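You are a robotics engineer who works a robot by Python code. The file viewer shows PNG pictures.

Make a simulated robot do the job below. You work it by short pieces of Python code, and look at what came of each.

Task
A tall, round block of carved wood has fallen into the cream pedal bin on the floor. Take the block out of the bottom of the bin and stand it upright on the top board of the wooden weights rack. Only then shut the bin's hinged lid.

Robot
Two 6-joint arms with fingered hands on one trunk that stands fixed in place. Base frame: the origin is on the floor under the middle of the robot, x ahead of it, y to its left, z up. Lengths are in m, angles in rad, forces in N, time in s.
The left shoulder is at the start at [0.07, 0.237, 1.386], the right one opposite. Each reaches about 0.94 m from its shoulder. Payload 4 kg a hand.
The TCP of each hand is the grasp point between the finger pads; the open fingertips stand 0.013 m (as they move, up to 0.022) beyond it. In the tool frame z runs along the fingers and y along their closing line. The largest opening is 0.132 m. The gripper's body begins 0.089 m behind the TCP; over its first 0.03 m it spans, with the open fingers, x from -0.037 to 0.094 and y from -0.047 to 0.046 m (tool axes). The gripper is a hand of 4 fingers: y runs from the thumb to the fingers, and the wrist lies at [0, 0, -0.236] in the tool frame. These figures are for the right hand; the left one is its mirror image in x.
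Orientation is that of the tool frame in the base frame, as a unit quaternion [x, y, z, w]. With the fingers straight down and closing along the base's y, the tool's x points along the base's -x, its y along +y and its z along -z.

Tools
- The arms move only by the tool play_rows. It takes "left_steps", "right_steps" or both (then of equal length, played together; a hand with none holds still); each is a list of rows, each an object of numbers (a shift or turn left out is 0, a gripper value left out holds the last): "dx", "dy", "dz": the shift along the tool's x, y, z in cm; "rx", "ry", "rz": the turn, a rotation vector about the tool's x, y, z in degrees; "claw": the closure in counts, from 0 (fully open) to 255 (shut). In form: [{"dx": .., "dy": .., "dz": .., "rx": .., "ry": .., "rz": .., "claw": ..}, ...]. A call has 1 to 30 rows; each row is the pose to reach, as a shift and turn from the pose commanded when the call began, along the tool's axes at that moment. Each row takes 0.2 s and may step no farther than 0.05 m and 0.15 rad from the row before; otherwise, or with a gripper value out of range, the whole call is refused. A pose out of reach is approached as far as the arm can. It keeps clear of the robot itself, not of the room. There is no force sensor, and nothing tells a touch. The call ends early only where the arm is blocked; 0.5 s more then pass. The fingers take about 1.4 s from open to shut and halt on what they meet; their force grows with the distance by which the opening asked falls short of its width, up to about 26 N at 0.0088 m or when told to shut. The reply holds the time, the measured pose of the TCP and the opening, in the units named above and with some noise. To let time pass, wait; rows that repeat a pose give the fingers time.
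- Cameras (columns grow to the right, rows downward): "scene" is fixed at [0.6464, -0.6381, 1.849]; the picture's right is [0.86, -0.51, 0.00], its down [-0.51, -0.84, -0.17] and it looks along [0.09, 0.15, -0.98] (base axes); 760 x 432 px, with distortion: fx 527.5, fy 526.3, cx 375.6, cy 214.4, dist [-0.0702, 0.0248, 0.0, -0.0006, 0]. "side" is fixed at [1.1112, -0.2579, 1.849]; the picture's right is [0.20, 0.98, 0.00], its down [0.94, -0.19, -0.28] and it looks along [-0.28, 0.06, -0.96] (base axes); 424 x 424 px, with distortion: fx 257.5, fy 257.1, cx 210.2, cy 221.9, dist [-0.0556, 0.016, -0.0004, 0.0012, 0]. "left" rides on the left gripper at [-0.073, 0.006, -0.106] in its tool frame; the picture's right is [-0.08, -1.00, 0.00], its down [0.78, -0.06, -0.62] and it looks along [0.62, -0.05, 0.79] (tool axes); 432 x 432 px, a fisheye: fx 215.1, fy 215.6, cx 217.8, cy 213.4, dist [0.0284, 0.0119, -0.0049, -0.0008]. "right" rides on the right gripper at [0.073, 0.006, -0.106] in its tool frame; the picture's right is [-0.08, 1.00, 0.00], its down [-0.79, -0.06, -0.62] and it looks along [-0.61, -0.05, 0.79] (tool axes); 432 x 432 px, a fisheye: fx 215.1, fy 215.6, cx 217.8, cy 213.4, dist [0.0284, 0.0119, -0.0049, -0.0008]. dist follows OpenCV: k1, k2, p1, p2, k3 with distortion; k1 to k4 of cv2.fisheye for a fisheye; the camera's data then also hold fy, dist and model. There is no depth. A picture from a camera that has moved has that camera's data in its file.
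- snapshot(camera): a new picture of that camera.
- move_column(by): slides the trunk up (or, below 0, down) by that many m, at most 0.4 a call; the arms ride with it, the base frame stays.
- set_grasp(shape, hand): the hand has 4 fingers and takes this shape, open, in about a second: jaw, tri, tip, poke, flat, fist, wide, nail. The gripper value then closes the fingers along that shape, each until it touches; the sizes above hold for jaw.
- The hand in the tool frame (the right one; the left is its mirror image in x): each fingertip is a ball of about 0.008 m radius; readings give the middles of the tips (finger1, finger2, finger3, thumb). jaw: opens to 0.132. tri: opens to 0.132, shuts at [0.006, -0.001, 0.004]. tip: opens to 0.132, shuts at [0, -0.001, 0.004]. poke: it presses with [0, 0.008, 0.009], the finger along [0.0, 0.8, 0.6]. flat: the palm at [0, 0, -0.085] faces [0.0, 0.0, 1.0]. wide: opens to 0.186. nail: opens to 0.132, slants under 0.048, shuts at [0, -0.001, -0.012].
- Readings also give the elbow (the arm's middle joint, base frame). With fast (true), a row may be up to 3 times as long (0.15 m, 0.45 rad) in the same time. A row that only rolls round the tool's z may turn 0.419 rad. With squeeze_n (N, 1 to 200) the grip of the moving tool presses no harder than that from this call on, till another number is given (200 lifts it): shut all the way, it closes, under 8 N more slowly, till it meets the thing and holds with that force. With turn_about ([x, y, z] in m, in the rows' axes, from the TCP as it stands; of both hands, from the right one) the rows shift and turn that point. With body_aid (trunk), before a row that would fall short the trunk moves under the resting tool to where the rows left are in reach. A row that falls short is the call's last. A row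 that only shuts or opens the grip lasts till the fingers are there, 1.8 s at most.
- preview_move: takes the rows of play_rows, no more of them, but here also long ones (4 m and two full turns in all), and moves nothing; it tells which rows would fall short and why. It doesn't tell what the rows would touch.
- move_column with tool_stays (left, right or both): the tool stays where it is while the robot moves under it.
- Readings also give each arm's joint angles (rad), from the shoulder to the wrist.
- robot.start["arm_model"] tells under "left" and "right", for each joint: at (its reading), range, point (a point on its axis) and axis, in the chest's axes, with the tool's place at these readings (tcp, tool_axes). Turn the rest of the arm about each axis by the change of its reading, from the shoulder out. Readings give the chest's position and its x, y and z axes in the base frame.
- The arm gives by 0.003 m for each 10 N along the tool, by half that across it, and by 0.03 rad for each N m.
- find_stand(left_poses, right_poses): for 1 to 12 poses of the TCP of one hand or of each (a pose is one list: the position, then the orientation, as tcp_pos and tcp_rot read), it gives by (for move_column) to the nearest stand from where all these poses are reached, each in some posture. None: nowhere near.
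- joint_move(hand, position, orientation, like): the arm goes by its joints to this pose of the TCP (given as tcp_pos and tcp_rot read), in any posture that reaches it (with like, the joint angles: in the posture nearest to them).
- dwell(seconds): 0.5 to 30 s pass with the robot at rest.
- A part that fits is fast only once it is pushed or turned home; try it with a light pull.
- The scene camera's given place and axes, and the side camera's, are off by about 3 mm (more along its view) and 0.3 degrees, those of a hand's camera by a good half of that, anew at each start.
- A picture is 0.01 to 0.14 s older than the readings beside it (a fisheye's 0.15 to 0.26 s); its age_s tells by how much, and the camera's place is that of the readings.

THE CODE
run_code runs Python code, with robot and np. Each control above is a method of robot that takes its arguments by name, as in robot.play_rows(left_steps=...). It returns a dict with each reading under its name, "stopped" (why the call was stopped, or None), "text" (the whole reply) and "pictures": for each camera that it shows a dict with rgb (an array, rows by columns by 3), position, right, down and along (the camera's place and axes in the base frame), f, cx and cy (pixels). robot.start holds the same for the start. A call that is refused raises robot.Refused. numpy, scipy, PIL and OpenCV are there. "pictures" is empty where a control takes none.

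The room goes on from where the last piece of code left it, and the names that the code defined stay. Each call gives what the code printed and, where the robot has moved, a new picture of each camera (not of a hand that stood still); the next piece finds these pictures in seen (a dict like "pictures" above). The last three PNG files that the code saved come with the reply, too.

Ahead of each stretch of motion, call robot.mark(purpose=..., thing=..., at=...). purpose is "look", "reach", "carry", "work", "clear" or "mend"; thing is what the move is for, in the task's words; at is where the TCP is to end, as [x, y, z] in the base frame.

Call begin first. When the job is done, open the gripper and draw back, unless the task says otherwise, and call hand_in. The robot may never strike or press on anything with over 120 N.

Request:
begin()

```text
The code runs in /workdir/runs/start0.
clock: 0.0
left_tcp_pos: [0.7001, 0.2373, 0.9522]
left_tcp_rot: [0.0, 1.0, 0.0, 0.0]
left_finger_gap: 0.1319
left_shape: jaw
left_fingertips: [[-0.0226, 0.0743, 0.0054], [0.0003, 0.075, 0.0049], [0.0232, 0.074, 0.0046], [-0.0001, -0.076, 0.0042]]
left_joint angles: [0.833, 0.0, 0.0, 0.892, 0.0, -1.724, 1.571]
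left_elbow: [0.3542, 0.2362, 1.1674]
right_tcp_pos: [0.3262, -0.4117, 0.954]
right_tcp_rot: [0.0, 1.0, 0.001, 0.0]
right_finger_gap: 0.1322
right_shape: jaw
right_fingertips: [[0.0234, 0.0741, 0.0046], [0.0005, 0.0745, 0.0046], [-0.0235, 0.0737, 0.005], [0.0006, -0.0756, 0.0044]]
right_joint angles: [-0.67, 1.599, 0.0, 2.224, 1.14, -1.04, -0.789]
right_elbow: [0.101, -0.5944, 1.3772]
trunk travel left (down, up): [-0.869, 0.071]
chest position: [0.0018, -0.0002, 1.3865]
chest axes: [[1.0, 0.0002, -0.0004], [-0.0002, 1.0, 0.0001], [0.0004, -0.0001, 1.0]]
at 0 s; pictures: scene, right, left, side
```

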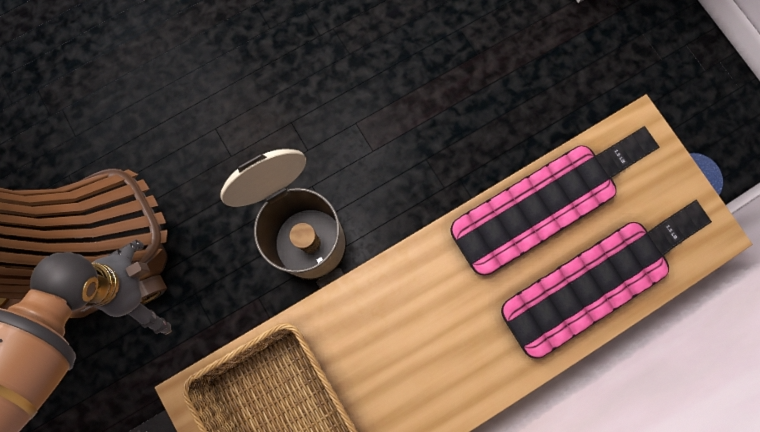

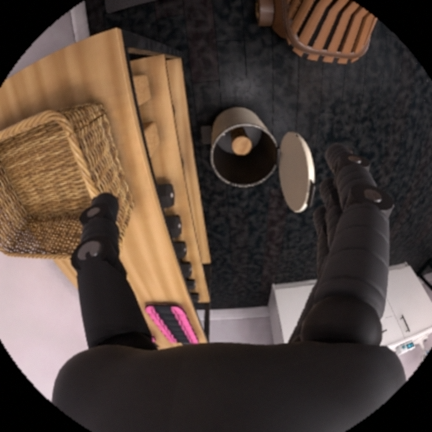

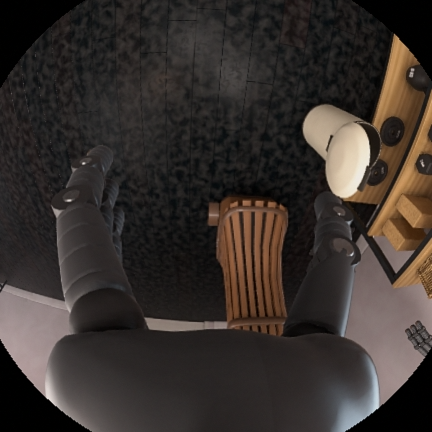

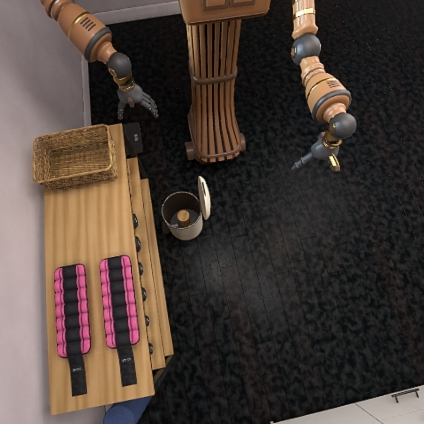

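```python
import cv2, json
from PIL import Image
s=robot.start
print(s.keys())
for k,v in s['pictures'].items():
    print(k,{a:(b if a!='rgb' else b.shape) for a,b in v.items()})
print(json.dumps(s['arm_model'],default=str))
def crop(p,x0,y0,x1,y1,sc,name,g=1.0):
    im=p['rgb'][y0:y1,x0:x1]
    im=(255*(im/255.)**g).astype(np.uint8)
    im=cv2.resize(im,None,fx=sc,fy=sc,interpolation=cv2.INTER_CUBIC)
    Image.fromarray(im).save(name)
P=s['pictures']
crop(P['scene'],200,130,380,310,6,'a.png',0.7)
crop(P['side'],140,160,230,250,10,'b.png',0.7)
crop(P['right'],190,90,330,230,7,'c.png',0.7)
```

```text
dict_keys(['stopped', 'text', 'clock', 'left_tcp_pos', 'left_tcp_rot', 'left_finger_gap', 'left_shape', 'left_fingertips', 'left_joint angles', 'left_elbow', 'right_tcp_pos', 'right_tcp_rot', 'right_finger_gap', 'right_shape', 'right_fingertips', 'right_joint angles', 'right_elbow', 'trunk travel left (down, up)', 'chest position', 'chest axes', 'pictures', 'arm_model'])
scene {'position': array([ 0.6464, -0.6381,  1.849 ]), 'right': array([ 0.8576, -0.5144,  0.    ]), 'down': array([-0.5067, -0.8447, -0.1725]), 'along': array([ 0.0887,  0.1479, -0.985 ]), 'f': 527.5, 'cx': 375.6, 'cy': 214.4, 'fy': 526.3, 'dist': array([-0.0702,  0.0248,  0.    , -0.0006,  0.    ]), 'model': 'radial', 'age_s': 0.032, 'rgb': (432, 760, 3)}
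right {'position': array([ 0.2523, -0.4085,  1.0596]), 'right': array([0.078 , 0.997 , 0.0011]), 'down': array([ 0.7843, -0.062 ,  0.6172]), 'along': array([ 0.6154, -0.0473, -0.7867]), 'f': 215.1, 'cx': 217.8, 'cy': 213.4, 'fy': 215.6, 'dist': array([ 0.0284,  0.0119, -0.0049, -0.0008]), 'model': 'fisheye', 'age_s': 0.2, 'rgb': (432, 432, 3)}
left {'position': array([0.7698, 0.2412, 1.059 ]), 'right': array([ 7.69e-02, -9.97e-01,  5.00e-04]), 'down': array([-0.7849, -0.0602,  0.6167]), 'along': array([-0.6148, -0.0478, -0.7872]), 'f': 215.1, 'cx': 217.8, 'cy': 213.4, 'fy': 215.6, 'dist': array([ 0.0284,  0.0119, -0.0049, -0.0008]), 'model': 'fisheye', 'age_s': 0.22, 'rgb': (432, 432, 3)}
side {'position': array([ 1.1112, -0.2579,  1.849 ]), 'right': array([0.1965, 0.9805, 0.    ]), 'down': array([ 0.9406, -0.1885, -0.2822]), 'along': array([-0.2767,  0.0555, -0.9594]), 'f': 257.5, 'cx': 210.2, 'cy': 221.9, 'fy': 257.1, 'dist': array([-0.0556,  0.016 , -0.0004,  0.0012,  0.    ]), 'model': 'radial', 'age_s': 0.036, 'rgb': (424, 424, 3)}
{"left": {"at": [0.83322, -0.00017, 0.0, 0.89169, 0.0, -1.72508, 1.57062], "range": [[-1.15192, 2.96706], [-0.40143, 2.56563], [0.0, 0.0], [0.03491, 2.51327], [-2.86234, 2.86234], [-2.00713, 2.00713], [-3.00197, 3.00197]], "point": [[0.0695, 0.1639, 0.0003], [0.0695, 0.2368, 0.0003], [0.1491, 0.2368, -0.072], [0.3558, 0.2368, -0.2175], [0.4687, 0.2367, -0.2316], [0.6982, 0.2367, -0.1958], [0.6982, 0.2367, -0.2508]], "axis": [[0.0, -1.0, 0.0001], [0.6722, 0.0001, 0.7404], [0.0, 0.0, 0.0], [-0.0001, -1.0, 0.0002], [-0.9881, 0.0001, -0.1539], [-0.0001, -1.0, 0.0001], [-0.0002, 0.0001, 1.0]], "slides": [false, false, false, false, false, false, false], "tcp": [0.6982, 0.2367, -0.4322], "tool_axes": [[-1.0, 0.0003, -0.0002], [0.0003, 1.0, -0.0001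], [0.0002, -0.0001, -1.0]]}, "right": {"at": [-0.67056, 1.5982, 0.0, 2.22442, 1.13935, -1.03934, -0.78819], "range": [[-1.15192, 2.96706], [-0.40143, 2.56563], [0.0, 0.0], [0.03491, 2.51327], [-2.86234, 2.86234], [-2.00713, 2.00713], [-3.00197, 3.00197]], "point": [[0.0695, -0.1637, 0.0003], [0.0695, -0.2366, 0.0003], [0.0713, -0.3441, 0.0026], [0.1001, -0.5949, -0.0114], [0.1823, -0.5533, -0.078], [0.3244, -0.4121, -0.1956], [0.3244, -0.4121, -0.2506]], "axis": [[0.0, -1.0, 0.0001], [-0.7837, 0.0001, 0.6212], [0.0, 0.0, 0.0], [0.6209, 0.0274, 0.7834], [0.6119, 0.6078, -0.5062], [0.7047, -0.7095, 0.0], [0.0004, 0.0004, -1.0]], "slides": [false, false, false, false, false, false, false], "tcp": [0.3245, -0.412, -0.432], "tool_axes": [[-1.0, 0.0005, -0.0004], [0.0005, 1.0, 0.0004], [0.0004, 0.0004, -1.0]]}}
at 0 s; pictures: a.png, b.png, c.png
```

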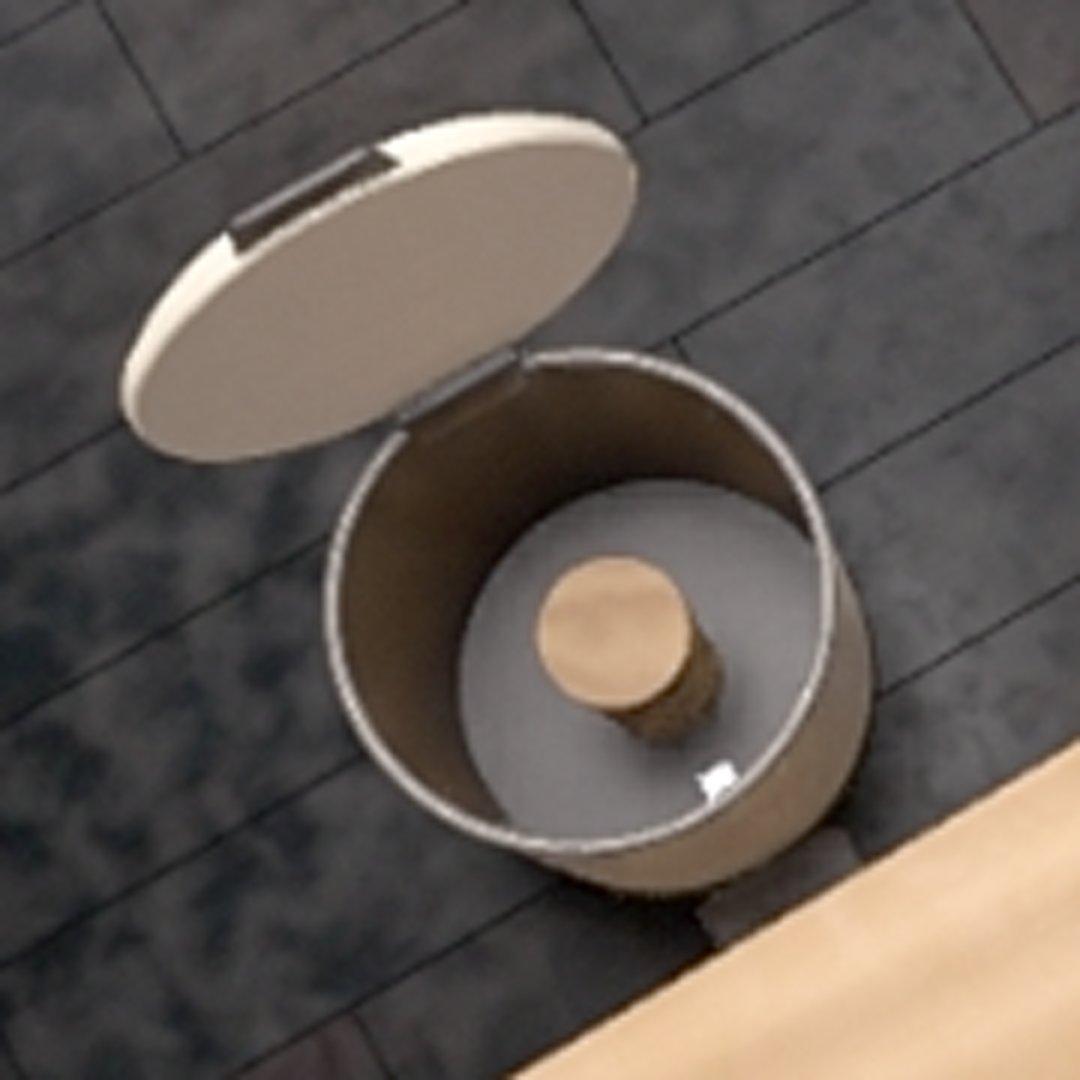

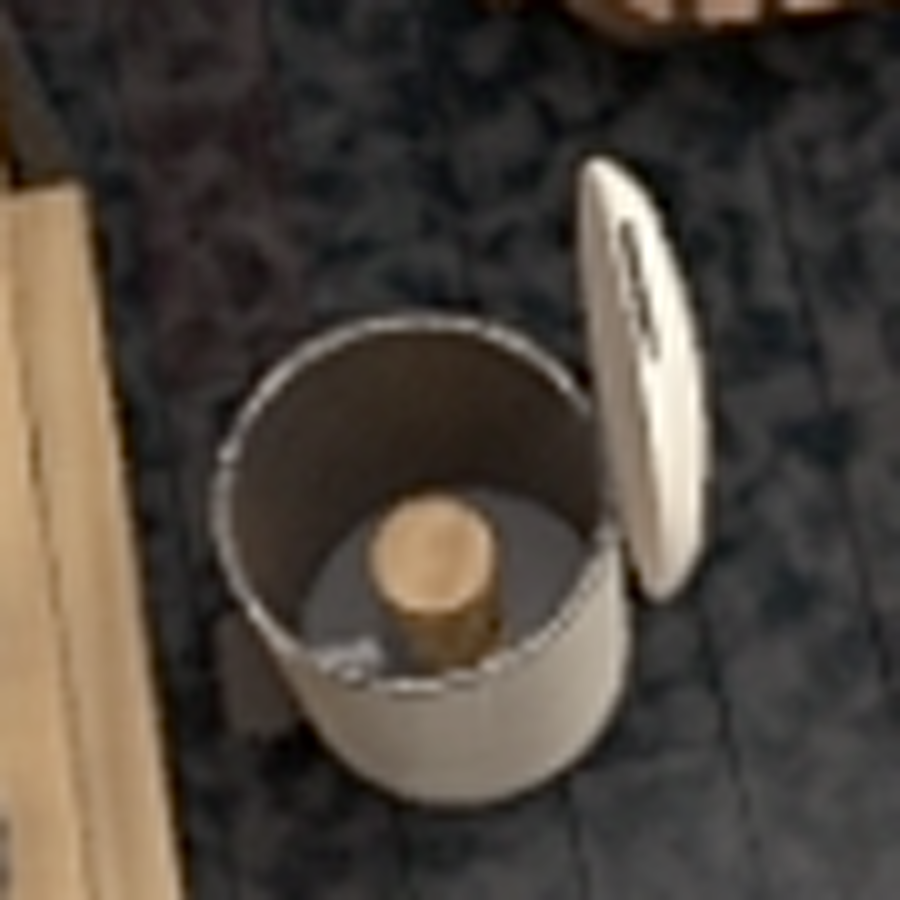

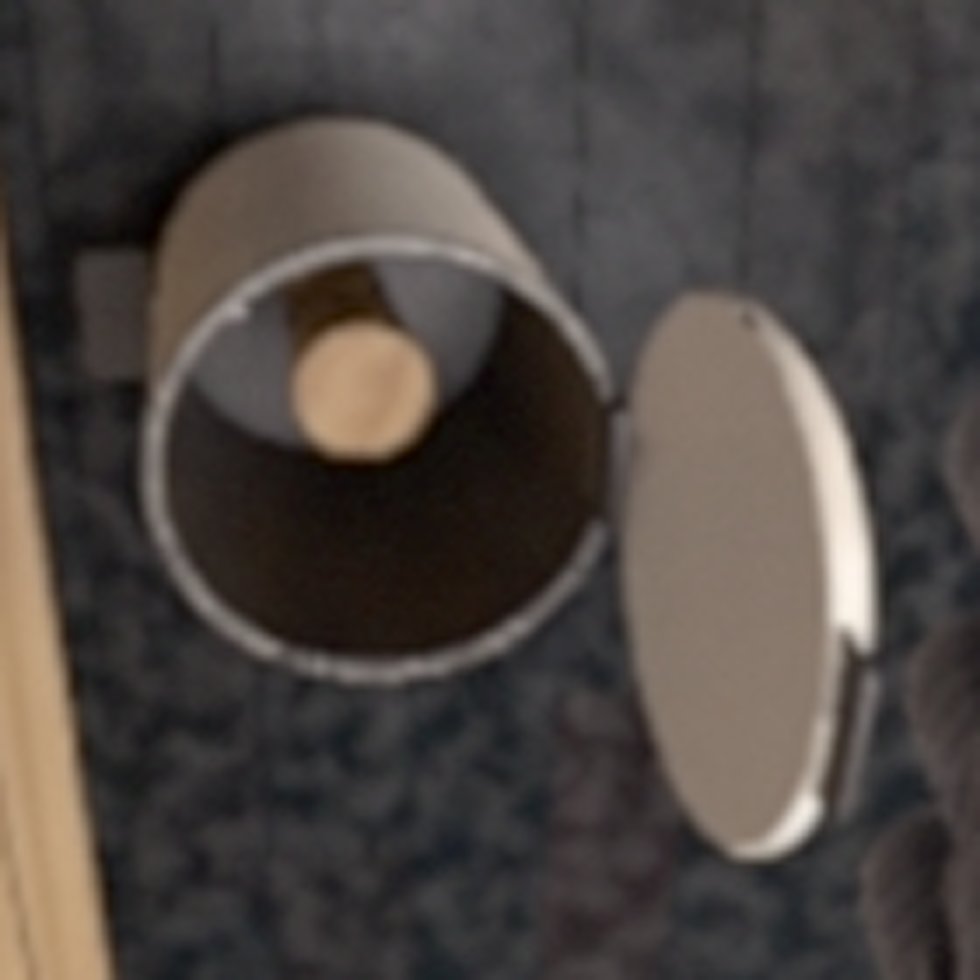

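```python
from scipy.optimize import least_squares
from scipy.spatial.transform import Rotation as Rot
def Kof(p): return np.array([[p['f'],0,p['cx']],[0,p['fy'],p['cy']],[0,0,1.]])
def Rof(p):
    R=np.array([p['right'],p['down'],p['along']],float)
    u,_,vt=np.linalg.svd(R); return u@vt
def proj(p,X):
    X=np.atleast_2d(np.array(X,float))
    c=(X-p['position'])@Rof(p).T
    if p['model']=='fisheye':
        r=np.hypot(c[:,0],c[:,1]); th=np.arctan2(r,c[:,2]); k=p['dist']
        td=th*(1+k[0]*th**2+k[1]*th**4+k[2]*th**6+k[3]*th**8)
        return np.c_[p['f']*td*c[:,0]/r+p['cx'],p['fy']*td*c[:,1]/r+p['cy']]
    uv,_=cv2.projectPoints(c.reshape(-1,1,3),np.zeros(3),np.zeros(3),Kof(p),np.array(p['dist'],float))
    return uv.reshape(-1,2)
def ray(p,uv):
    uv=np.array(uv,float).reshape(-1,1,2)
    if p['model']=='fisheye':
        n=cv2.fisheye.undistortPoints(uv,Kof(p),np.array(p['dist'],float))
    else:
        n=cv2.undistortPoints(uv,Kof(p),np.array(p['dist'],float))
    n=n.reshape(-1,2); d=np.c_[n,np.ones(len(n))]@Rof(p)
    return d/np.linalg.norm(d,axis=1,keepdims=True)
def onz(p,uv,z):
    d=ray(p,uv); t=(z-p['position'][2])/d[:,2]
    return p['position']+d*t[:,None]
def tri(obs):
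    A=np.zeros((3,3));b=np.zeros(3)
    for p,uv in obs:
        d=ray(p,uv)[0]; M=np.eye(3)-np.outer(d,d); A+=M; b+=M@p['position']
    X=np.linalg.solve(A,b)
    return X,[np.round(proj(p,X)[0]-uv,2) for p,uv in obs]
def un(pts,x0,y0,sc): 
    return (np.array(pts,float)+0.5)/sc-0.5+[x0,y0]
A=lambda pts:un(pts,200,130,6); B=lambda pts:un(pts,140,160,10); C=lambda pts:un(pts,190,90,7)
print('block top',tri([(P['scene'],A([616,633])),(P['side'],B([433,553])),(P['right'],C([364,391]))]))
def fitcirc(obs,x0):
    def res(x):
        r=[]
        for p,uv in obs:
            Q=onz(p,uv,x[2]); r+=list((np.hypot(Q[:,0]-x[0],Q[:,1]-x[1])-x[3])*p['f']/(p['position'][2]-x[2]))
        return r
    o=least_squares(res,x0); return o.x,np.round(o.fun,2)
rim=[(P['scene'],A([[331,610],[345,520],[385,450],[590,354],[680,375],[760,432],[812,520],[829,600],[810,690],[750,778],[660,835],[570,849],[480,828],[400,770],[350,700]])),
(P['side'],B([[222,500],[250,410],[320,345],[420,320],[520,350],[575,392],[595,560],[520,650],[410,686],[310,660],[245,585]])),
(P['right'],C([[152,470],[180,370],[260,285],[390,243],[500,268],[580,345],[590,545],[510,630],[380,672],[260,645],[180,570]]))]
print('rim',fitcirc(rim,[0.5,-0.3,0.3,0.12]))
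top=[(P['scene'],A([[538,633],[616,556],[694,633],[616,711],[561,578],[671,688],[671,578],[561,688]])),(P['side'],B([[371,553],[433,494],[496,553],[433,613]])),(P['right'],C([[292,391],[364,320],[436,391],[364,463]]))]
print('top',fitcirc(top,[0.5,-0.3,0.2,0.04]))
crop(P['left'],280,80,432,280,5,'a.png',0.8)
crop(P['side'],20,100,220,424,4,'b.png',0.8)
crop(P['right'],0,0,260,360,4,'c.png',0.8)
```

```text
block top (array([ 0.56217865, -0.33378082,  0.22944198]), [array([-0.46,  0.23]), array([-0.21,  0.24]), array([0.4 , 0.07])])
rim (array([ 0.56270136, -0.3333764 ,  0.34715862,  0.11939835]), array([ 0.24,  0.71,  0.79,  0.71,  0.21, -0.26, -0.59,  0.08, -0.07,
       -0.09,  0.11, -0.04, -0.4 , -0.75, -0.01, -0.28, -0.13, -0.08,
       -0.12, -0.32,  0.39,  0.2 ,  0.05,  0.22,  0.05, -0.67,  0.63,
        0.12, -0.01,  0.27, -0.01, -0.99, -0.81, -0.84, -0.02,  0.57,
        0.74]))
top (array([ 0.56330074, -0.33410565,  0.22994367,  0.04112175]), array([-0.35, -0.13, -0.14, -0.29, -0.03, -0.11, -0.18, -0.56, -0.23,
        0.46,  0.35, -0.36,  0.53,  0.99, -0.12,  0.72]))
at 0 s; pictures: a.png, b.png, c.png
```

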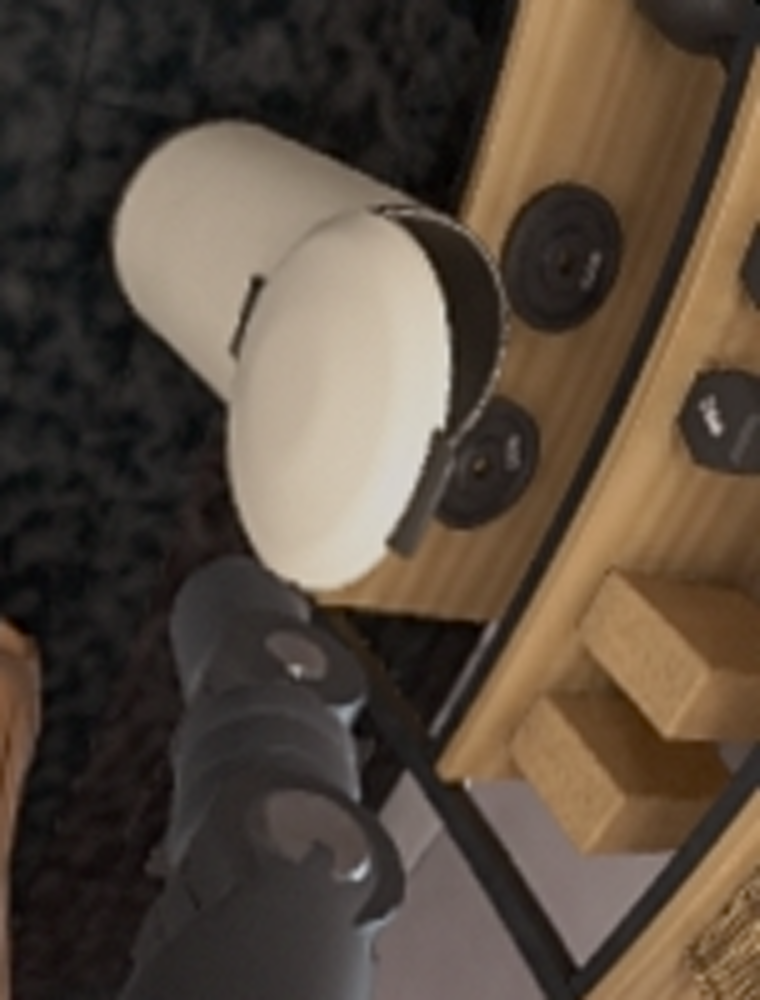

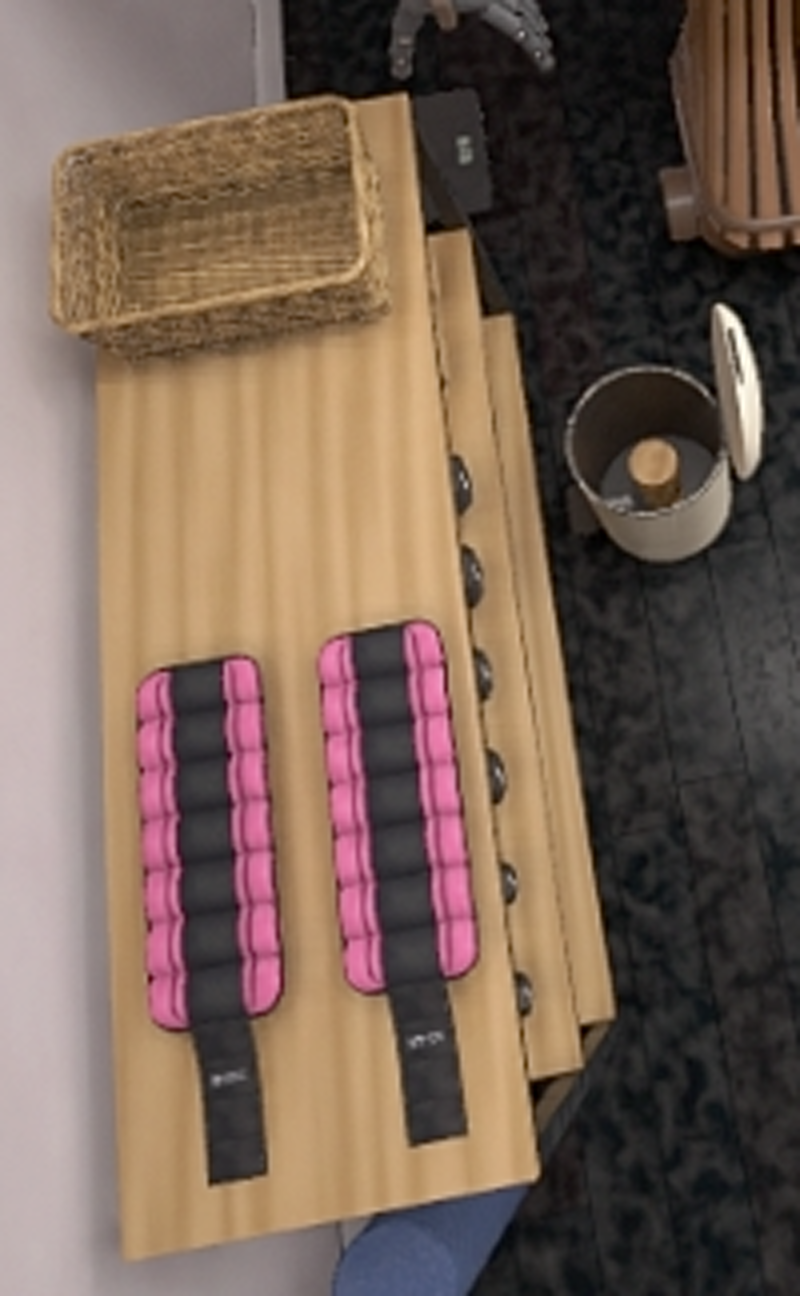

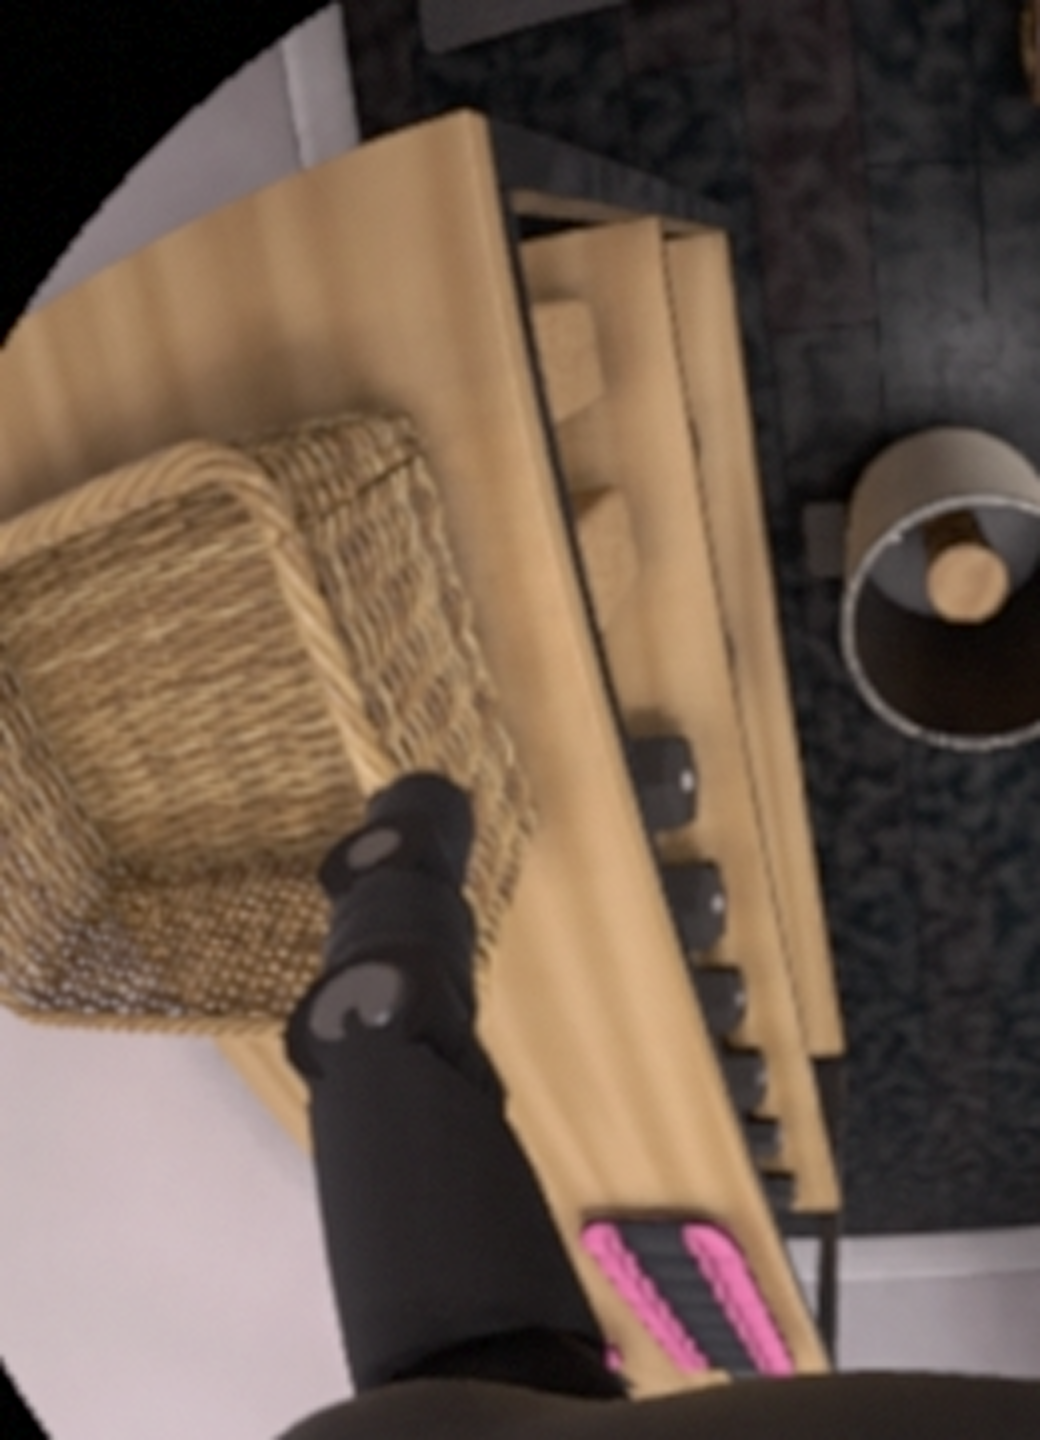

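```python
S=lambda pts:un(pts,20,100,4); Rr=lambda pts:un(pts,0,0,4); L=lambda pts:un(pts,280,80,5)
print('near corner',tri([(P['scene'],np.array([155.5,386.])),(P['side'],S([408,94])),(P['right'],Rr([470,110]))]))
print('far corner',tri([(P['scene'],np.array([646.5,94.5])),(P['side'],S([540,1181]))]))
print('far back corner',tri([(P['scene'],np.array([751.5,244])),(P['side'],S([125,1261]))]))
print('mid shelf',tri([(P['side'],S([469,229])),(P['right'],Rr([657,217])),(P['left'],L([440,778]))]))
print('low shelf',tri([(P['side'],S([514,315])),(P['right'],Rr([724,231]))]))
print('lid tab', tri([(P['scene'],A([230,228])),(P['right'],C([872,655]))]),tri([(P['scene'],A([378,148])),(P['right'],C([848,822]))]))
# lid inner face circle
lid=[(P['scene'],A([[134,410],[160,340],[235,262],[320,208],[400,170],[480,146],[560,139],[615,155],[636,190],[610,262],[530,338],[390,415],[300,450],[210,463],[155,448]])),
(P['right'],C([[700,293],[660,325],[632,410],[622,510],[635,640],[675,770],[720,840],[750,846],[795,800],[822,700],[828,600],[808,450],[770,345],[740,305]]))]
def lidres(x):
    c=x[:3]; n=np.array([np.sin(x[3])*np.cos(x[4]),-np.cos(x[3])*np.cos(x[4]),np.sin(x[4])]); r=[]
    u=np.array([np.cos(x[3]),np.sin(x[3]),0]); v=np.cross(n,u)
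    t=np.linspace(0,2*np.pi,1500)
    X=c+x[5]*(np.outer(np.cos(t),u)+np.outer(np.sin(t),v))
    for p,uv in lid:
        q=proj(p,X)
        r+=list(np.min(np.linalg.norm(q[None]-uv[:,None],axis=2),axis=1))
    return r
o=least_squares(lidres,[0.563,-0.2,0.47,0,0.1,0.12],diff_step=1e-3,x_scale=[.01,.01,.01,.1,.1,.01]); print(o.x,np.round(o.fun,2))
print('hinge',onz(P['scene'],A([[400,418],[520,350]]),0.35))
print('bin bottom',fitcirc([(P['scene'],A([[460,680],[490,570],[560,503],[660,480],[760,503],[470,760]])),(P['side'],B([[300,620],[340,535],[480,487],[550,507]])),(P['right'],C([[200,365],[240,420],[290,448],[440,415],[490,350]]))],[.56,-.33,0.01,.11]))
crop(P['scene'],130,200,560,432,2,'a.png',0.8)
crop(P['scene'],0,150,220,432,4,'b.png',0.7)
crop(P['side'],60,0,380,190,4,'c.png',0.7)
```

```text
near corner (array([ 0.16518262, -0.54465556,  0.72145119]), [array([-0.64,  0.12]), array([-0.61, -0.03]), array([2.02, 0.4 ])])
far corner (array([ 1.43708186, -0.54751627,  0.71005432]), [array([-0.48, -0.08]), array([-0.19,  0.25])])
far back corner (array([ 1.43189686, -0.95612823,  0.71658085]), [array([-0.35, -0.07]), array([-0.16,  0.17])])
mid shelf (array([ 0.19074298, -0.54641323,  0.41935916]), [array([-0.18,  0.41]), array([ 1.18, -1.27]), array([0.51, 0.07])])
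low shelf (array([ 0.19199621, -0.54685135,  0.11994477]), [array([-0.55,  0.08]), array([ 1.  , -0.16])])
lid tab (array([ 0.52983685, -0.17877682,  0.60349312]), [array([0.26, 0.29]), array([0.35, 0.  ])]) (array([ 0.59817963, -0.18242088,  0.61460949]), [array([-0.29, -0.34]), array([-0.38, -0.01])])
[ 0.5629549  -0.19939113  0.47092251 -0.00302538  0.08851247  0.12360494] [0.21 0.75 1.22 0.93 0.86 0.52 0.03 0.41 0.24 0.41 0.22 0.6  0.16 0.03
 0.06 0.16 0.04 0.07 0.28 0.05 0.29 0.57 0.2  0.88 1.37 1.34 1.14 0.33
 0.25]
hinge [[ 0.53183149 -0.21102669  0.35      ]
 [ 0.59839683 -0.21158082  0.35      ]]
bin bottom (array([ 0.56164019, -0.3319691 ,  0.04125756,  0.11523291]), array([-0.63,  0.06,  0.39, -0.15,  0.43,  0.4 ,  0.39,  0.43, -0.16,
        0.27, -1.1 ,  0.03,  0.69, -0.32, -0.64]))
at 0 s; pictures: a.png, b.png, c.png
```

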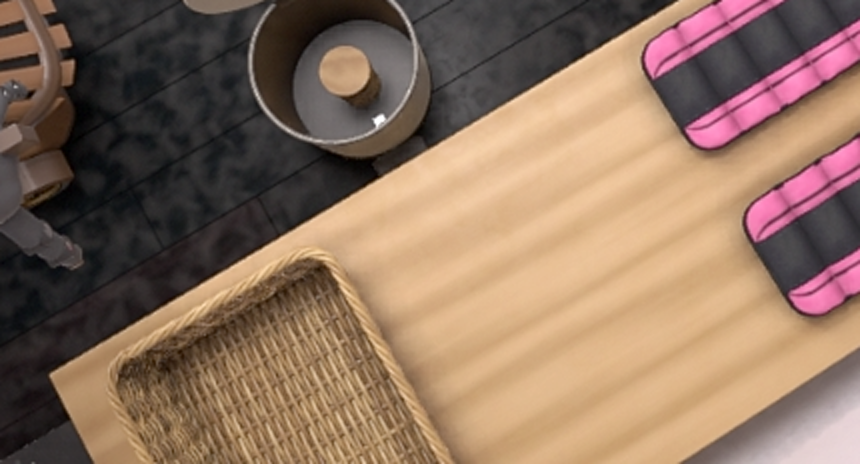

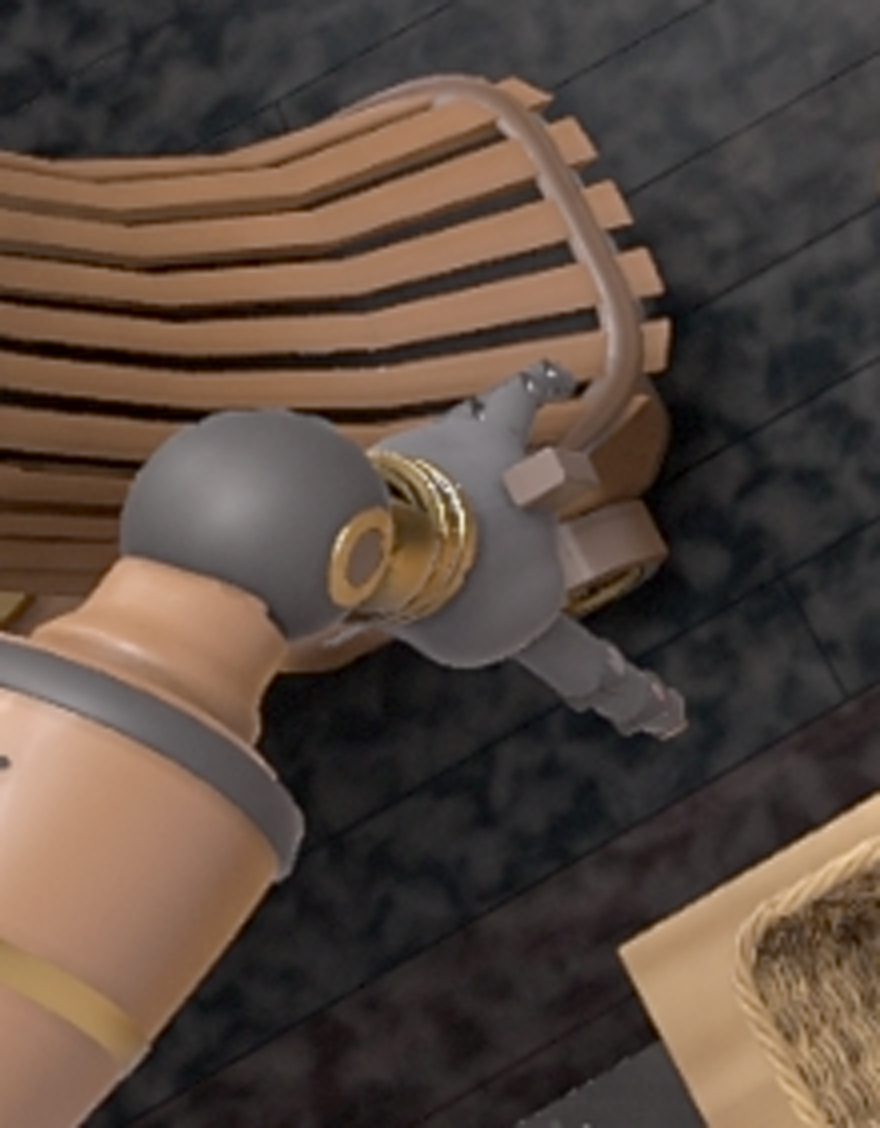

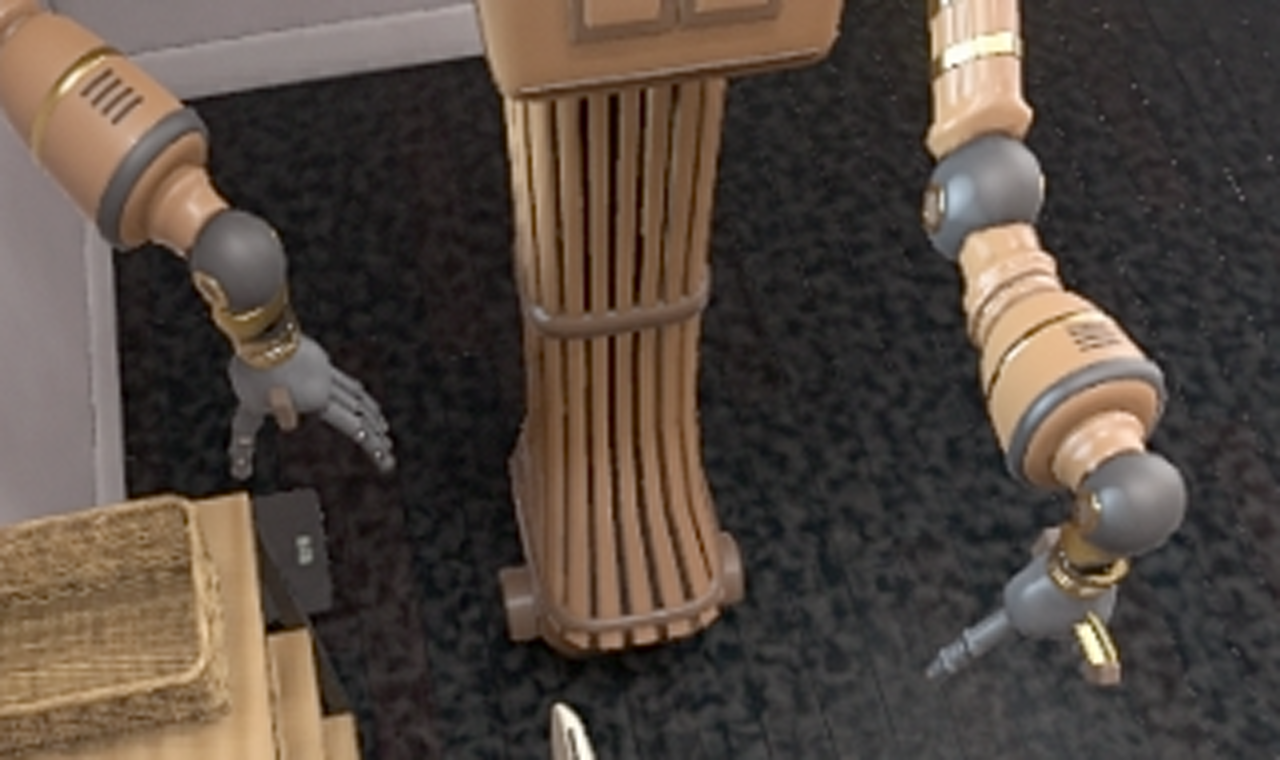

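```python
AM=s['arm_model']
def fk(q,side='right',chest=np.array([0.0018,-0.0002,1.3865])):
    m=AM[side]; T=np.eye(4); pts=[]
    for i in range(7):
        p=np.array(m['point'][i]); pts.append(T[:3,:3]@p+T[:3,3])
        a=np.array(m['axis'][i])
        if np.linalg.norm(a)<.5: continue
        R=Rot.from_rotvec(a/np.linalg.norm(a)*(q[i]-m['at'][i])).as_matrix()
        Ti=np.eye(4);Ti[:3,:3]=R;Ti[:3,3]=p-R@p; T=T@Ti
    tcp=T[:3,:3]@np.array(m['tcp'])+T[:3,3]
    return tcp+chest, T[:3,:3]@np.array(m['tool_axes']).T, np.array(pts)+chest
def ik(pos,R,dz,q0,side='right'):
    ch=np.array([0.0018,-0.0002,1.3865+dz]); idx=[0,1,3,4,5,6]
    rg=np.array(AM[side]['range'])[idx]
    def f(x):
        q=np.zeros(7);q[idx]=x; t,Rt,_=fk(q,side,ch)
        return np.r_[t-pos,0.3*Rot.from_matrix(Rt@R.T).as_rotvec()]
    o=least_squares(f,np.clip(np.array(q0)[idx],rg[:,0]+1e-4,rg[:,1]-1e-4),bounds=(rg[:,0],rg[:,1]))
    q=np.zeros(7);q[idx]=o.x
    return q,np.linalg.norm(o.fun),fk(q,side,ch)[2]
R0=Rot.from_quat([0,1,0,0]).as_matrix()
def Ryaw(d): return Rot.from_euler('z',d,degrees=True).as_matrix()@R0
np.set_printoptions(precision=3,suppress=True,linewidth=160)
q=s['right_joint angles']
for t in np.linspace(0,1,7):
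    p=np.array([0.3262,-0.4117,0.954])*(1-t)+t*np.array([0.563,-0.334,0.80])
    q,e,pts=ik(p,R0,0,q); print(p,q,round(e,4),'elbow',pts[3])
for dz in [-0.5,-0.52,-0.55,-0.6]:
    q2,e,pts=ik(np.array([0.563,-0.334,0.19]),R0,dz,q); print(dz,q2,round(e,4),'elbow',pts[3],'wrist',pts[5])
for dz in [-0.12,-0.2]:
  for p in [[0.57,-0.64,0.87],[0.57,-0.64,0.92],[0.6,-0.65,0.87],[0.563,-0.45,0.92]]:
    q2,e,pts=ik(np.array(p),R0,dz,q); print(dz,p,q2,round(e,4),'elbow',pts[3],'wrist',pts[5])
print('basket rim corner',tri([(P['scene'],un([315,250],130,200,2)),(P['side'],S([362,272]))]))
print('basket rim corner',tri([(P['scene'],un([113,372],130,200,2)),(P['side'],S([348,100])),(P['right'],Rr([225,455]))]))
print('basket far',onz(P['side'],S([[58,322],[385,315],[125,360]]),0.85),onz(P['side'],S([[385,315],[125,360]]),0.715))
print('weights',onz(P['scene'],[[451,226],[480,275],[502,308],[532,359]],0.725))
print(proj(P['scene'],P['right']['position']))
```

```text
[ 0.326 -0.412  0.954] [-0.703  1.656  0.     2.224  1.149 -0.985 -0.757] 0.0 elbow [ 0.115 -0.594  1.39 ]
[ 0.366 -0.399  0.928] [-1.031  2.277  0.     2.1    1.216 -0.43  -0.401] 0.0 elbow [ 0.287 -0.509  1.48 ]
[ 0.405 -0.386  0.903] [-1.152  2.509  0.     1.972  1.345 -0.247 -0.358] 0.0043 elbow [ 0.348 -0.449  1.476]
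[ 0.445 -0.373  0.877] [-1.152  2.566  0.     1.91   1.613 -0.194 -0.581] 0.0383 elbow [ 0.359 -0.432  1.481]
[ 0.484 -0.36   0.851] [-1.152  2.566  0.     1.861  1.847 -0.154 -0.819] 0.0762 elbow [ 0.359 -0.432  1.481]
[ 0.524 -0.347  0.826] [-1.152  2.566  0.     1.821  2.109 -0.125 -1.084] 0.1158 elbow [ 0.359 -0.432  1.481]
[ 0.563 -0.334  0.8  ] [-1.152  2.566  0.     1.788  2.414 -0.104 -1.391] 0.1566 elbow [ 0.359 -0.432  1.481]
-0.5 [-1.152  2.566  0.     1.834  1.801 -0.091 -0.778] 0.251 elbow [ 0.359 -0.432  0.981] wrist [ 0.451 -0.4    0.652]
-0.52 [-1.152  2.566  0.     1.827  1.893 -0.09  -0.87 ] 0.233 elbow [ 0.359 -0.432  0.961] wrist [ 0.453 -0.401  0.632]
-0.55 [-1.152  2.566  0.     1.816  2.054 -0.091 -1.031] 0.2064 elbow [ 0.359 -0.432  0.931] wrist [ 0.456 -0.403  0.603]
-0.6 [-1.152  2.566  0.     1.793  2.354 -0.1   -1.33 ] 0.1645 elbow [ 0.359 -0.432  0.881] wrist [ 0.463 -0.408  0.555]
-0.12 [0.57, -0.64, 0.87] [-1.152  2.335  0.     1.114  2.717 -0.752 -2.028] 0.0294 elbow [ 0.31  -0.496  1.339] wrist [ 0.543 -0.625  1.122]
-0.12 [0.57, -0.64, 0.92] [-1.152  2.365  0.     0.992  2.774 -0.911 -2.073] 0.0045 elbow [ 0.317 -0.488  1.342] wrist [ 0.566 -0.637  1.158]
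-0.12 [0.6, -0.65, 0.87] [-1.152  2.354  0.     1.086  2.735 -0.746 -2.031] 0.0504 elbow [ 0.315 -0.491  1.341] wrist [ 0.552 -0.623  1.132]
-0.12 [0.563, -0.45, 0.92] [-0.953  2.566  0.     1.546  2.594 -0.632 -1.602] 0.0043 elbow [ 0.334 -0.432  1.415] wrist [ 0.559 -0.454  1.157]
-0.2 [0.57, -0.64, 0.87] [-1.098  2.361  0.     0.986  2.743 -0.972 -2.06 ] 0.0 elbow [ 0.312 -0.489  1.275] wrist [ 0.57  -0.64   1.106]
-0.2 [0.57, -0.64, 0.92] [-0.975  2.347  0.     1.016  2.662 -1.051 -2.019] 0.0 elbow [ 0.297 -0.493  1.302] wrist [ 0.57  -0.64   1.156]
-0.2 [0.6, -0.65, 0.87] [-1.152  2.397  0.     0.894  2.811 -0.991 -2.092] 0.0145 elbow [ 0.325 -0.48   1.266] wrist [ 0.585 -0.641  1.112]
-0.2 [0.563, -0.45, 0.92] [-0.773  2.556  0.     1.582  2.55  -0.788 -1.562] 0.0 elbow [ 0.302 -0.435  1.379] wrist [ 0.563 -0.45   1.156]
basket rim corner (array([ 0.486, -0.583,  0.838]), [array([0.6 , 0.21]), array([ 0.18, -0.21])])
basket rim corner (array([ 0.266, -0.583,  0.849]), [array([-2.51,  0.91]), array([-0.91,  0.12]), array([4.3 , 1.83])])
basket far [[ 0.485 -0.917  0.85 ]
 [ 0.552 -0.56   0.85 ]
 [ 0.547 -0.843  0.85 ]] [[ 0.476 -0.6    0.715]
 [ 0.47  -0.923  0.715]]
weights [[ 0.874 -0.575  0.725]
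 [ 0.871 -0.696  0.725]
 [ 0.873 -0.779  0.725]
 [ 0.87  -0.901  0.725]]
[[ 72.6   308.422]]
at 0 s; pictures: none, as the robot has not moved
```

```python
q=[-0.6,1.45,0,2.224,1.14,-1.1,-0.8]
for t in np.linspace(0,1,9):
    p=np.array([0.3262,-0.4117,0.954])*(1-t)+t*np.array([0.563,-0.334,0.80])
    q,e,pts=ik(p,R0,0,q); print(p,q,round(e,4),'elbow',pts[3])
qd=q
for dz in [-0.5,-0.52,-0.55,-0.6]:
    q2,e,pts=ik(np.array([0.563,-0.334,0.19]),R0,dz,q); print(dz,q2,round(e,4),'elbow',pts[3],'wrist',pts[5])
for dz in [-0.0,-0.12,-0.2]:
  for p in [[0.6,-0.64,0.87],[0.6,-0.64,0.92],[0.62,-0.63,0.87],[0.563,-0.45,0.92]]:
    q2,e,pts=ik(np.array(p),R0,dz,q); print(dz,p,q2,round(e,4),'elbow',pts[3],'wrist',pts[5])
def rows_to(p0,R0_,poses,claw=None):
    out=[]
    for i,(p,R) in enumerate(poses):
        d=R0_.T@(np.array(p)-p0)*100; r=Rot.from_matrix(R0_.T@R).as_rotvec(degrees=True)
        row=dict(dx=float(d[0]),dy=float(d[1]),dz=float(d[2]),rx=float(r[0]),ry=float(r[1]),rz=float(r[2]))
        if claw is not None and claw[i] is not None: row['claw']=float(claw[i])
        out.append(row)
    return out
p0=np.array(s['right_tcp_pos'])
pv=robot.preview_move(right_steps=rows_to(p0,R0,[(p0+(np.array([0.563,-0.334,0.80])-p0)*t,R0) for t in np.linspace(0,1,9)[1:]]))
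print(pv)
```

```text
[ 0.326 -0.412  0.954] [-0.61   1.485  0.     2.224  1.112 -1.146 -0.843] 0.0 elbow [ 0.079 -0.594  1.344]
[ 0.356 -0.402  0.935] [-0.313  0.951  0.     2.133  0.887 -1.605 -1.122] 0.0 elbow [ 0.037 -0.529  1.179]
[ 0.385 -0.392  0.915] [-0.18   0.726  0.     2.033  0.724 -1.74  -1.266] 0.0 elbow [ 0.054 -0.475  1.118]
[ 0.415 -0.383  0.896] [-0.079  0.572  0.     1.925  0.586 -1.79  -1.377] 0.0 elbow [ 0.079 -0.431  1.084]
[ 0.445 -0.373  0.877] [ 0.009  0.457  0.     1.808  0.469 -1.793 -1.464] 0.0 elbow [ 0.106 -0.395  1.065]
[ 0.474 -0.363  0.858] [ 0.092  0.367  0.     1.681  0.373 -1.766 -1.531] 0.0 elbow [ 0.133 -0.365  1.057]
[ 0.504 -0.353  0.839] [ 0.174  0.296  0.     1.542  0.295 -1.717 -1.579] 0.0 elbow [ 0.162 -0.341  1.055]
[ 0.533 -0.344  0.819] [ 0.26   0.239  0.     1.387  0.231 -1.652 -1.614] 0.0 elbow [ 0.191 -0.322  1.058]
[ 0.563 -0.334  0.8  ] [ 0.354  0.192  0.     1.209  0.18  -1.569 -1.638] 0.0 elbow [ 0.223 -0.305  1.068]
-0.5 [ 0.481  0.152  0.     0.683  0.146 -1.173 -1.698] 0.0 elbow [ 0.263 -0.291  0.587] wrist [ 0.563 -0.334  0.426]
-0.52 [ 0.437  0.159  0.     0.818  0.151 -1.263 -1.685] 0.0 elbow [ 0.249 -0.294  0.559] wrist [ 0.563 -0.334  0.426]
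-0.55 [ 0.394  0.17   0.     0.975  0.159 -1.377 -1.667] 0.0 elbow [ 0.236 -0.297  0.523] wrist [ 0.563 -0.334  0.426]
-0.6 [ 0.357  0.188  0.     1.175  0.176 -1.539 -1.643] 0.0 elbow [ 0.224 -0.304  0.468] wrist [ 0.563 -0.334  0.426]
-0.0 [0.6, -0.64, 0.87] [ 0.973  0.594  0.     0.178  0.337 -1.224 -2.189] 0.0153 elbow [ 0.334 -0.438  1.246] wrist [ 0.585 -0.629  1.111]
-0.0 [0.6, -0.64, 0.92] [ 1.053  0.613  0.     0.178  0.298 -1.323 -2.194] 0.0007 elbow [ 0.342 -0.443  1.269] wrist [ 0.599 -0.64   1.157]
-0.0 [0.62, -0.63, 0.87] [ 0.988  0.569  0.     0.178  0.315 -1.214 -2.161] 0.0229 elbow [ 0.341 -0.43   1.247] wrist [ 0.598 -0.614  1.113]
-0.0 [0.563, -0.45, 0.92] [ 0.41   0.482  0.     1.362  0.451 -1.794 -1.67 ] 0.0 elbow [ 0.227 -0.403  1.108] wrist [ 0.563 -0.45   1.156]
-0.12 [0.6, -0.64, 0.87] [ 0.884  0.668  0.     0.642  0.404 -1.636 -2.091] 0.0 elbow [ 0.309 -0.459  1.113] wrist [ 0.6   -0.64   1.106]
-0.12 [0.6, -0.64, 0.92] [ 0.9    0.696  0.     0.753  0.417 -1.76  -2.067] 0.0 elbow [ 0.306 -0.467  1.12 ] wrist [ 0.6   -0.64   1.156]
-0.12 [0.62, -0.63, 0.87] [ 0.99   0.624  0.     0.498  0.326 -1.579 -2.109] 0.0 elbow [ 0.332 -0.446  1.133] wrist [ 0.62  -0.63   1.106]
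-0.12 [0.563, -0.45, 0.92] [ 0.49   0.585  0.     1.547  0.591 -2.007 -1.58 ] 0.0133 elbow [ 0.24  -0.435  1.018] wrist [ 0.556 -0.457  1.149]
-0.2 [0.6, -0.64, 0.87] [ 0.927  0.708  0.     0.794  0.415 -1.824 -2.061] 0.0 elbow [ 0.308 -0.47   1.048] wrist [ 0.6   -0.64   1.106]
-0.2 [0.6, -0.64, 0.92] [ 0.994  0.72   0.     0.832  0.393 -1.922 -2.063] 0.0 elbow [ 0.314 -0.473  1.066] wrist [ 0.6   -0.64   1.156]
-0.2 [0.62, -0.63, 0.87] [ 1.007  0.66   0.     0.691  0.342 -1.786 -2.075] 0.0 elbow [ 0.327 -0.457  1.062] wrist [ 0.62  -0.63   1.106]
-0.2 [0.563, -0.45, 0.92] [ 0.489  0.748  0.     1.685  0.835 -2.007 -1.459] 0.0486 elbow [ 0.222 -0.481  0.97 ] wrist [ 0.522 -0.475  1.136]
{'stopped': None, 'text': 'every row is in reach\nright fingertips at the last pose, as now bent (base frame): [[0.539, -0.26, 0.795], [0.562, -0.26, 0.795], [0.585, -0.26, 0.795], [0.562, -0.409, 0.796]]', 'every row is in reach': '', 'right fingertips at the last pose, as now bent (base frame)': [[0.539, -0.26, 0.795], [0.562, -0.26, 0.795], [0.585, -0.26, 0.795], [0.562, -0.409, 0.796]], 'pictures': {}}
at 0 s; pictures: scene, side
```

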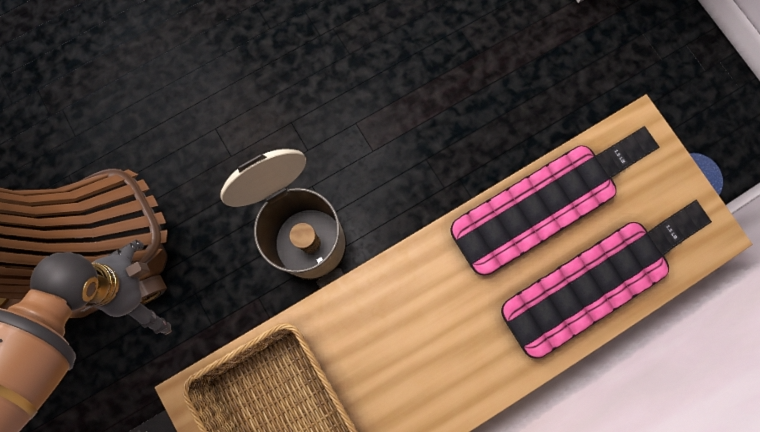

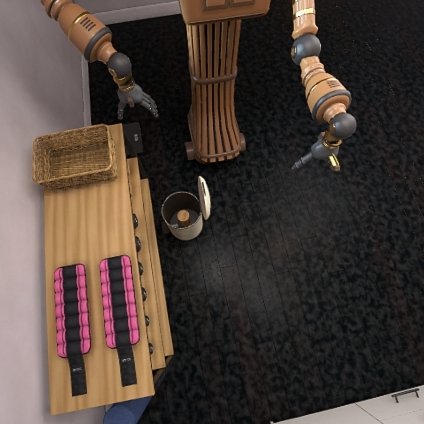

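```python
cmd={'p':np.array([0.3262,-0.4120,0.954]),'R':R0.copy()}
def ease(n):
    t=np.arange(1,n+1)/n
    return 0.5-0.5*np.cos(np.pi*t)
def show(r):
    for k in ['stopped','clock','right_tcp_pos','right_tcp_rot','right_finger_gap','right_fingertips','right_joint angles','right_elbow','chest position','trunk travel left (down, up)','left_tcp_pos']:
        print(k,r.get(k))
def play(poses,claw=None,**kw):
    r=robot.play_rows(right_steps=rows_to(cmd['p'],cmd['R'],poses,claw),**kw)
    cmd['p']=np.array(poses[-1][0],float); cmd['R']=poses[-1][1].copy()
    print(r['text'][:300]); show(r); return r
def prev(poses,claw=None):
    print(robot.preview_move(right_steps=rows_to(cmd['p'],cmd['R'],poses,claw))['text'])
def col(by,**kw):
    r=robot.move_column(by=by,**kw)
    if not kw: cmd['p']=cmd['p']+[0,0,by]
    show(r); return r
def line(p1,n,R1=None):
    p0=cmd['p'];Ra=cmd['R']; R1=Ra if R1 is None else R1
    rv=Rot.from_matrix(R1@Ra.T).as_rotvec()
    return [(p0+(np.array(p1)-p0)*t,Rot.from_rotvec(rv*t).as_matrix()@Ra) for t in ease(n)]
robot.mark(purpose='reach',thing='the round block of carved wood in the bin',at=[0.563,-0.334,0.19])
r=play(line([0.563,-0.334,0.80],12))
```

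```text
clock: 3.0
left_tcp_pos: [0.699, 0.2371, 0.9533]
left_tcp_rot: [0.0, 1.0, 0.0, 0.0]
left_finger_gap: 0.1319
left_shape: jaw
left_fingertips: [[-0.0226, 0.0743, 0.0054], [0.0003, 0.075, 0.0049], [0.0232, 0.074, 0.0046], [-0.0001, -0.076, 0.0042]]
left_joint angles: [0.833, 0.002, 0.0, 0.895, 0.0, -1.
stopped None
clock 3.0
right_tcp_pos [0.5604, -0.3328, 0.7991]
right_tcp_rot [0.0, 1.0, 0.001, 0.0]
right_finger_gap 0.1322
right_fingertips [[0.0234, 0.0741, 0.0046], [0.0005, 0.0745, 0.0046], [-0.0235, 0.0737, 0.005], [0.0006, -0.0756, 0.0044]]
right_joint angles [0.353, 0.19, 0.0, 1.213, 0.18, -1.571, -1.639]
right_elbow [0.22, -0.3041, 1.0666]
chest position [-0.0005, -0.0003, 1.388]
trunk travel left (down, up) [-0.869, 0.071]
left_tcp_pos [0.699, 0.2371, 0.9533]
at 3 s; pictures: scene, right, side
```

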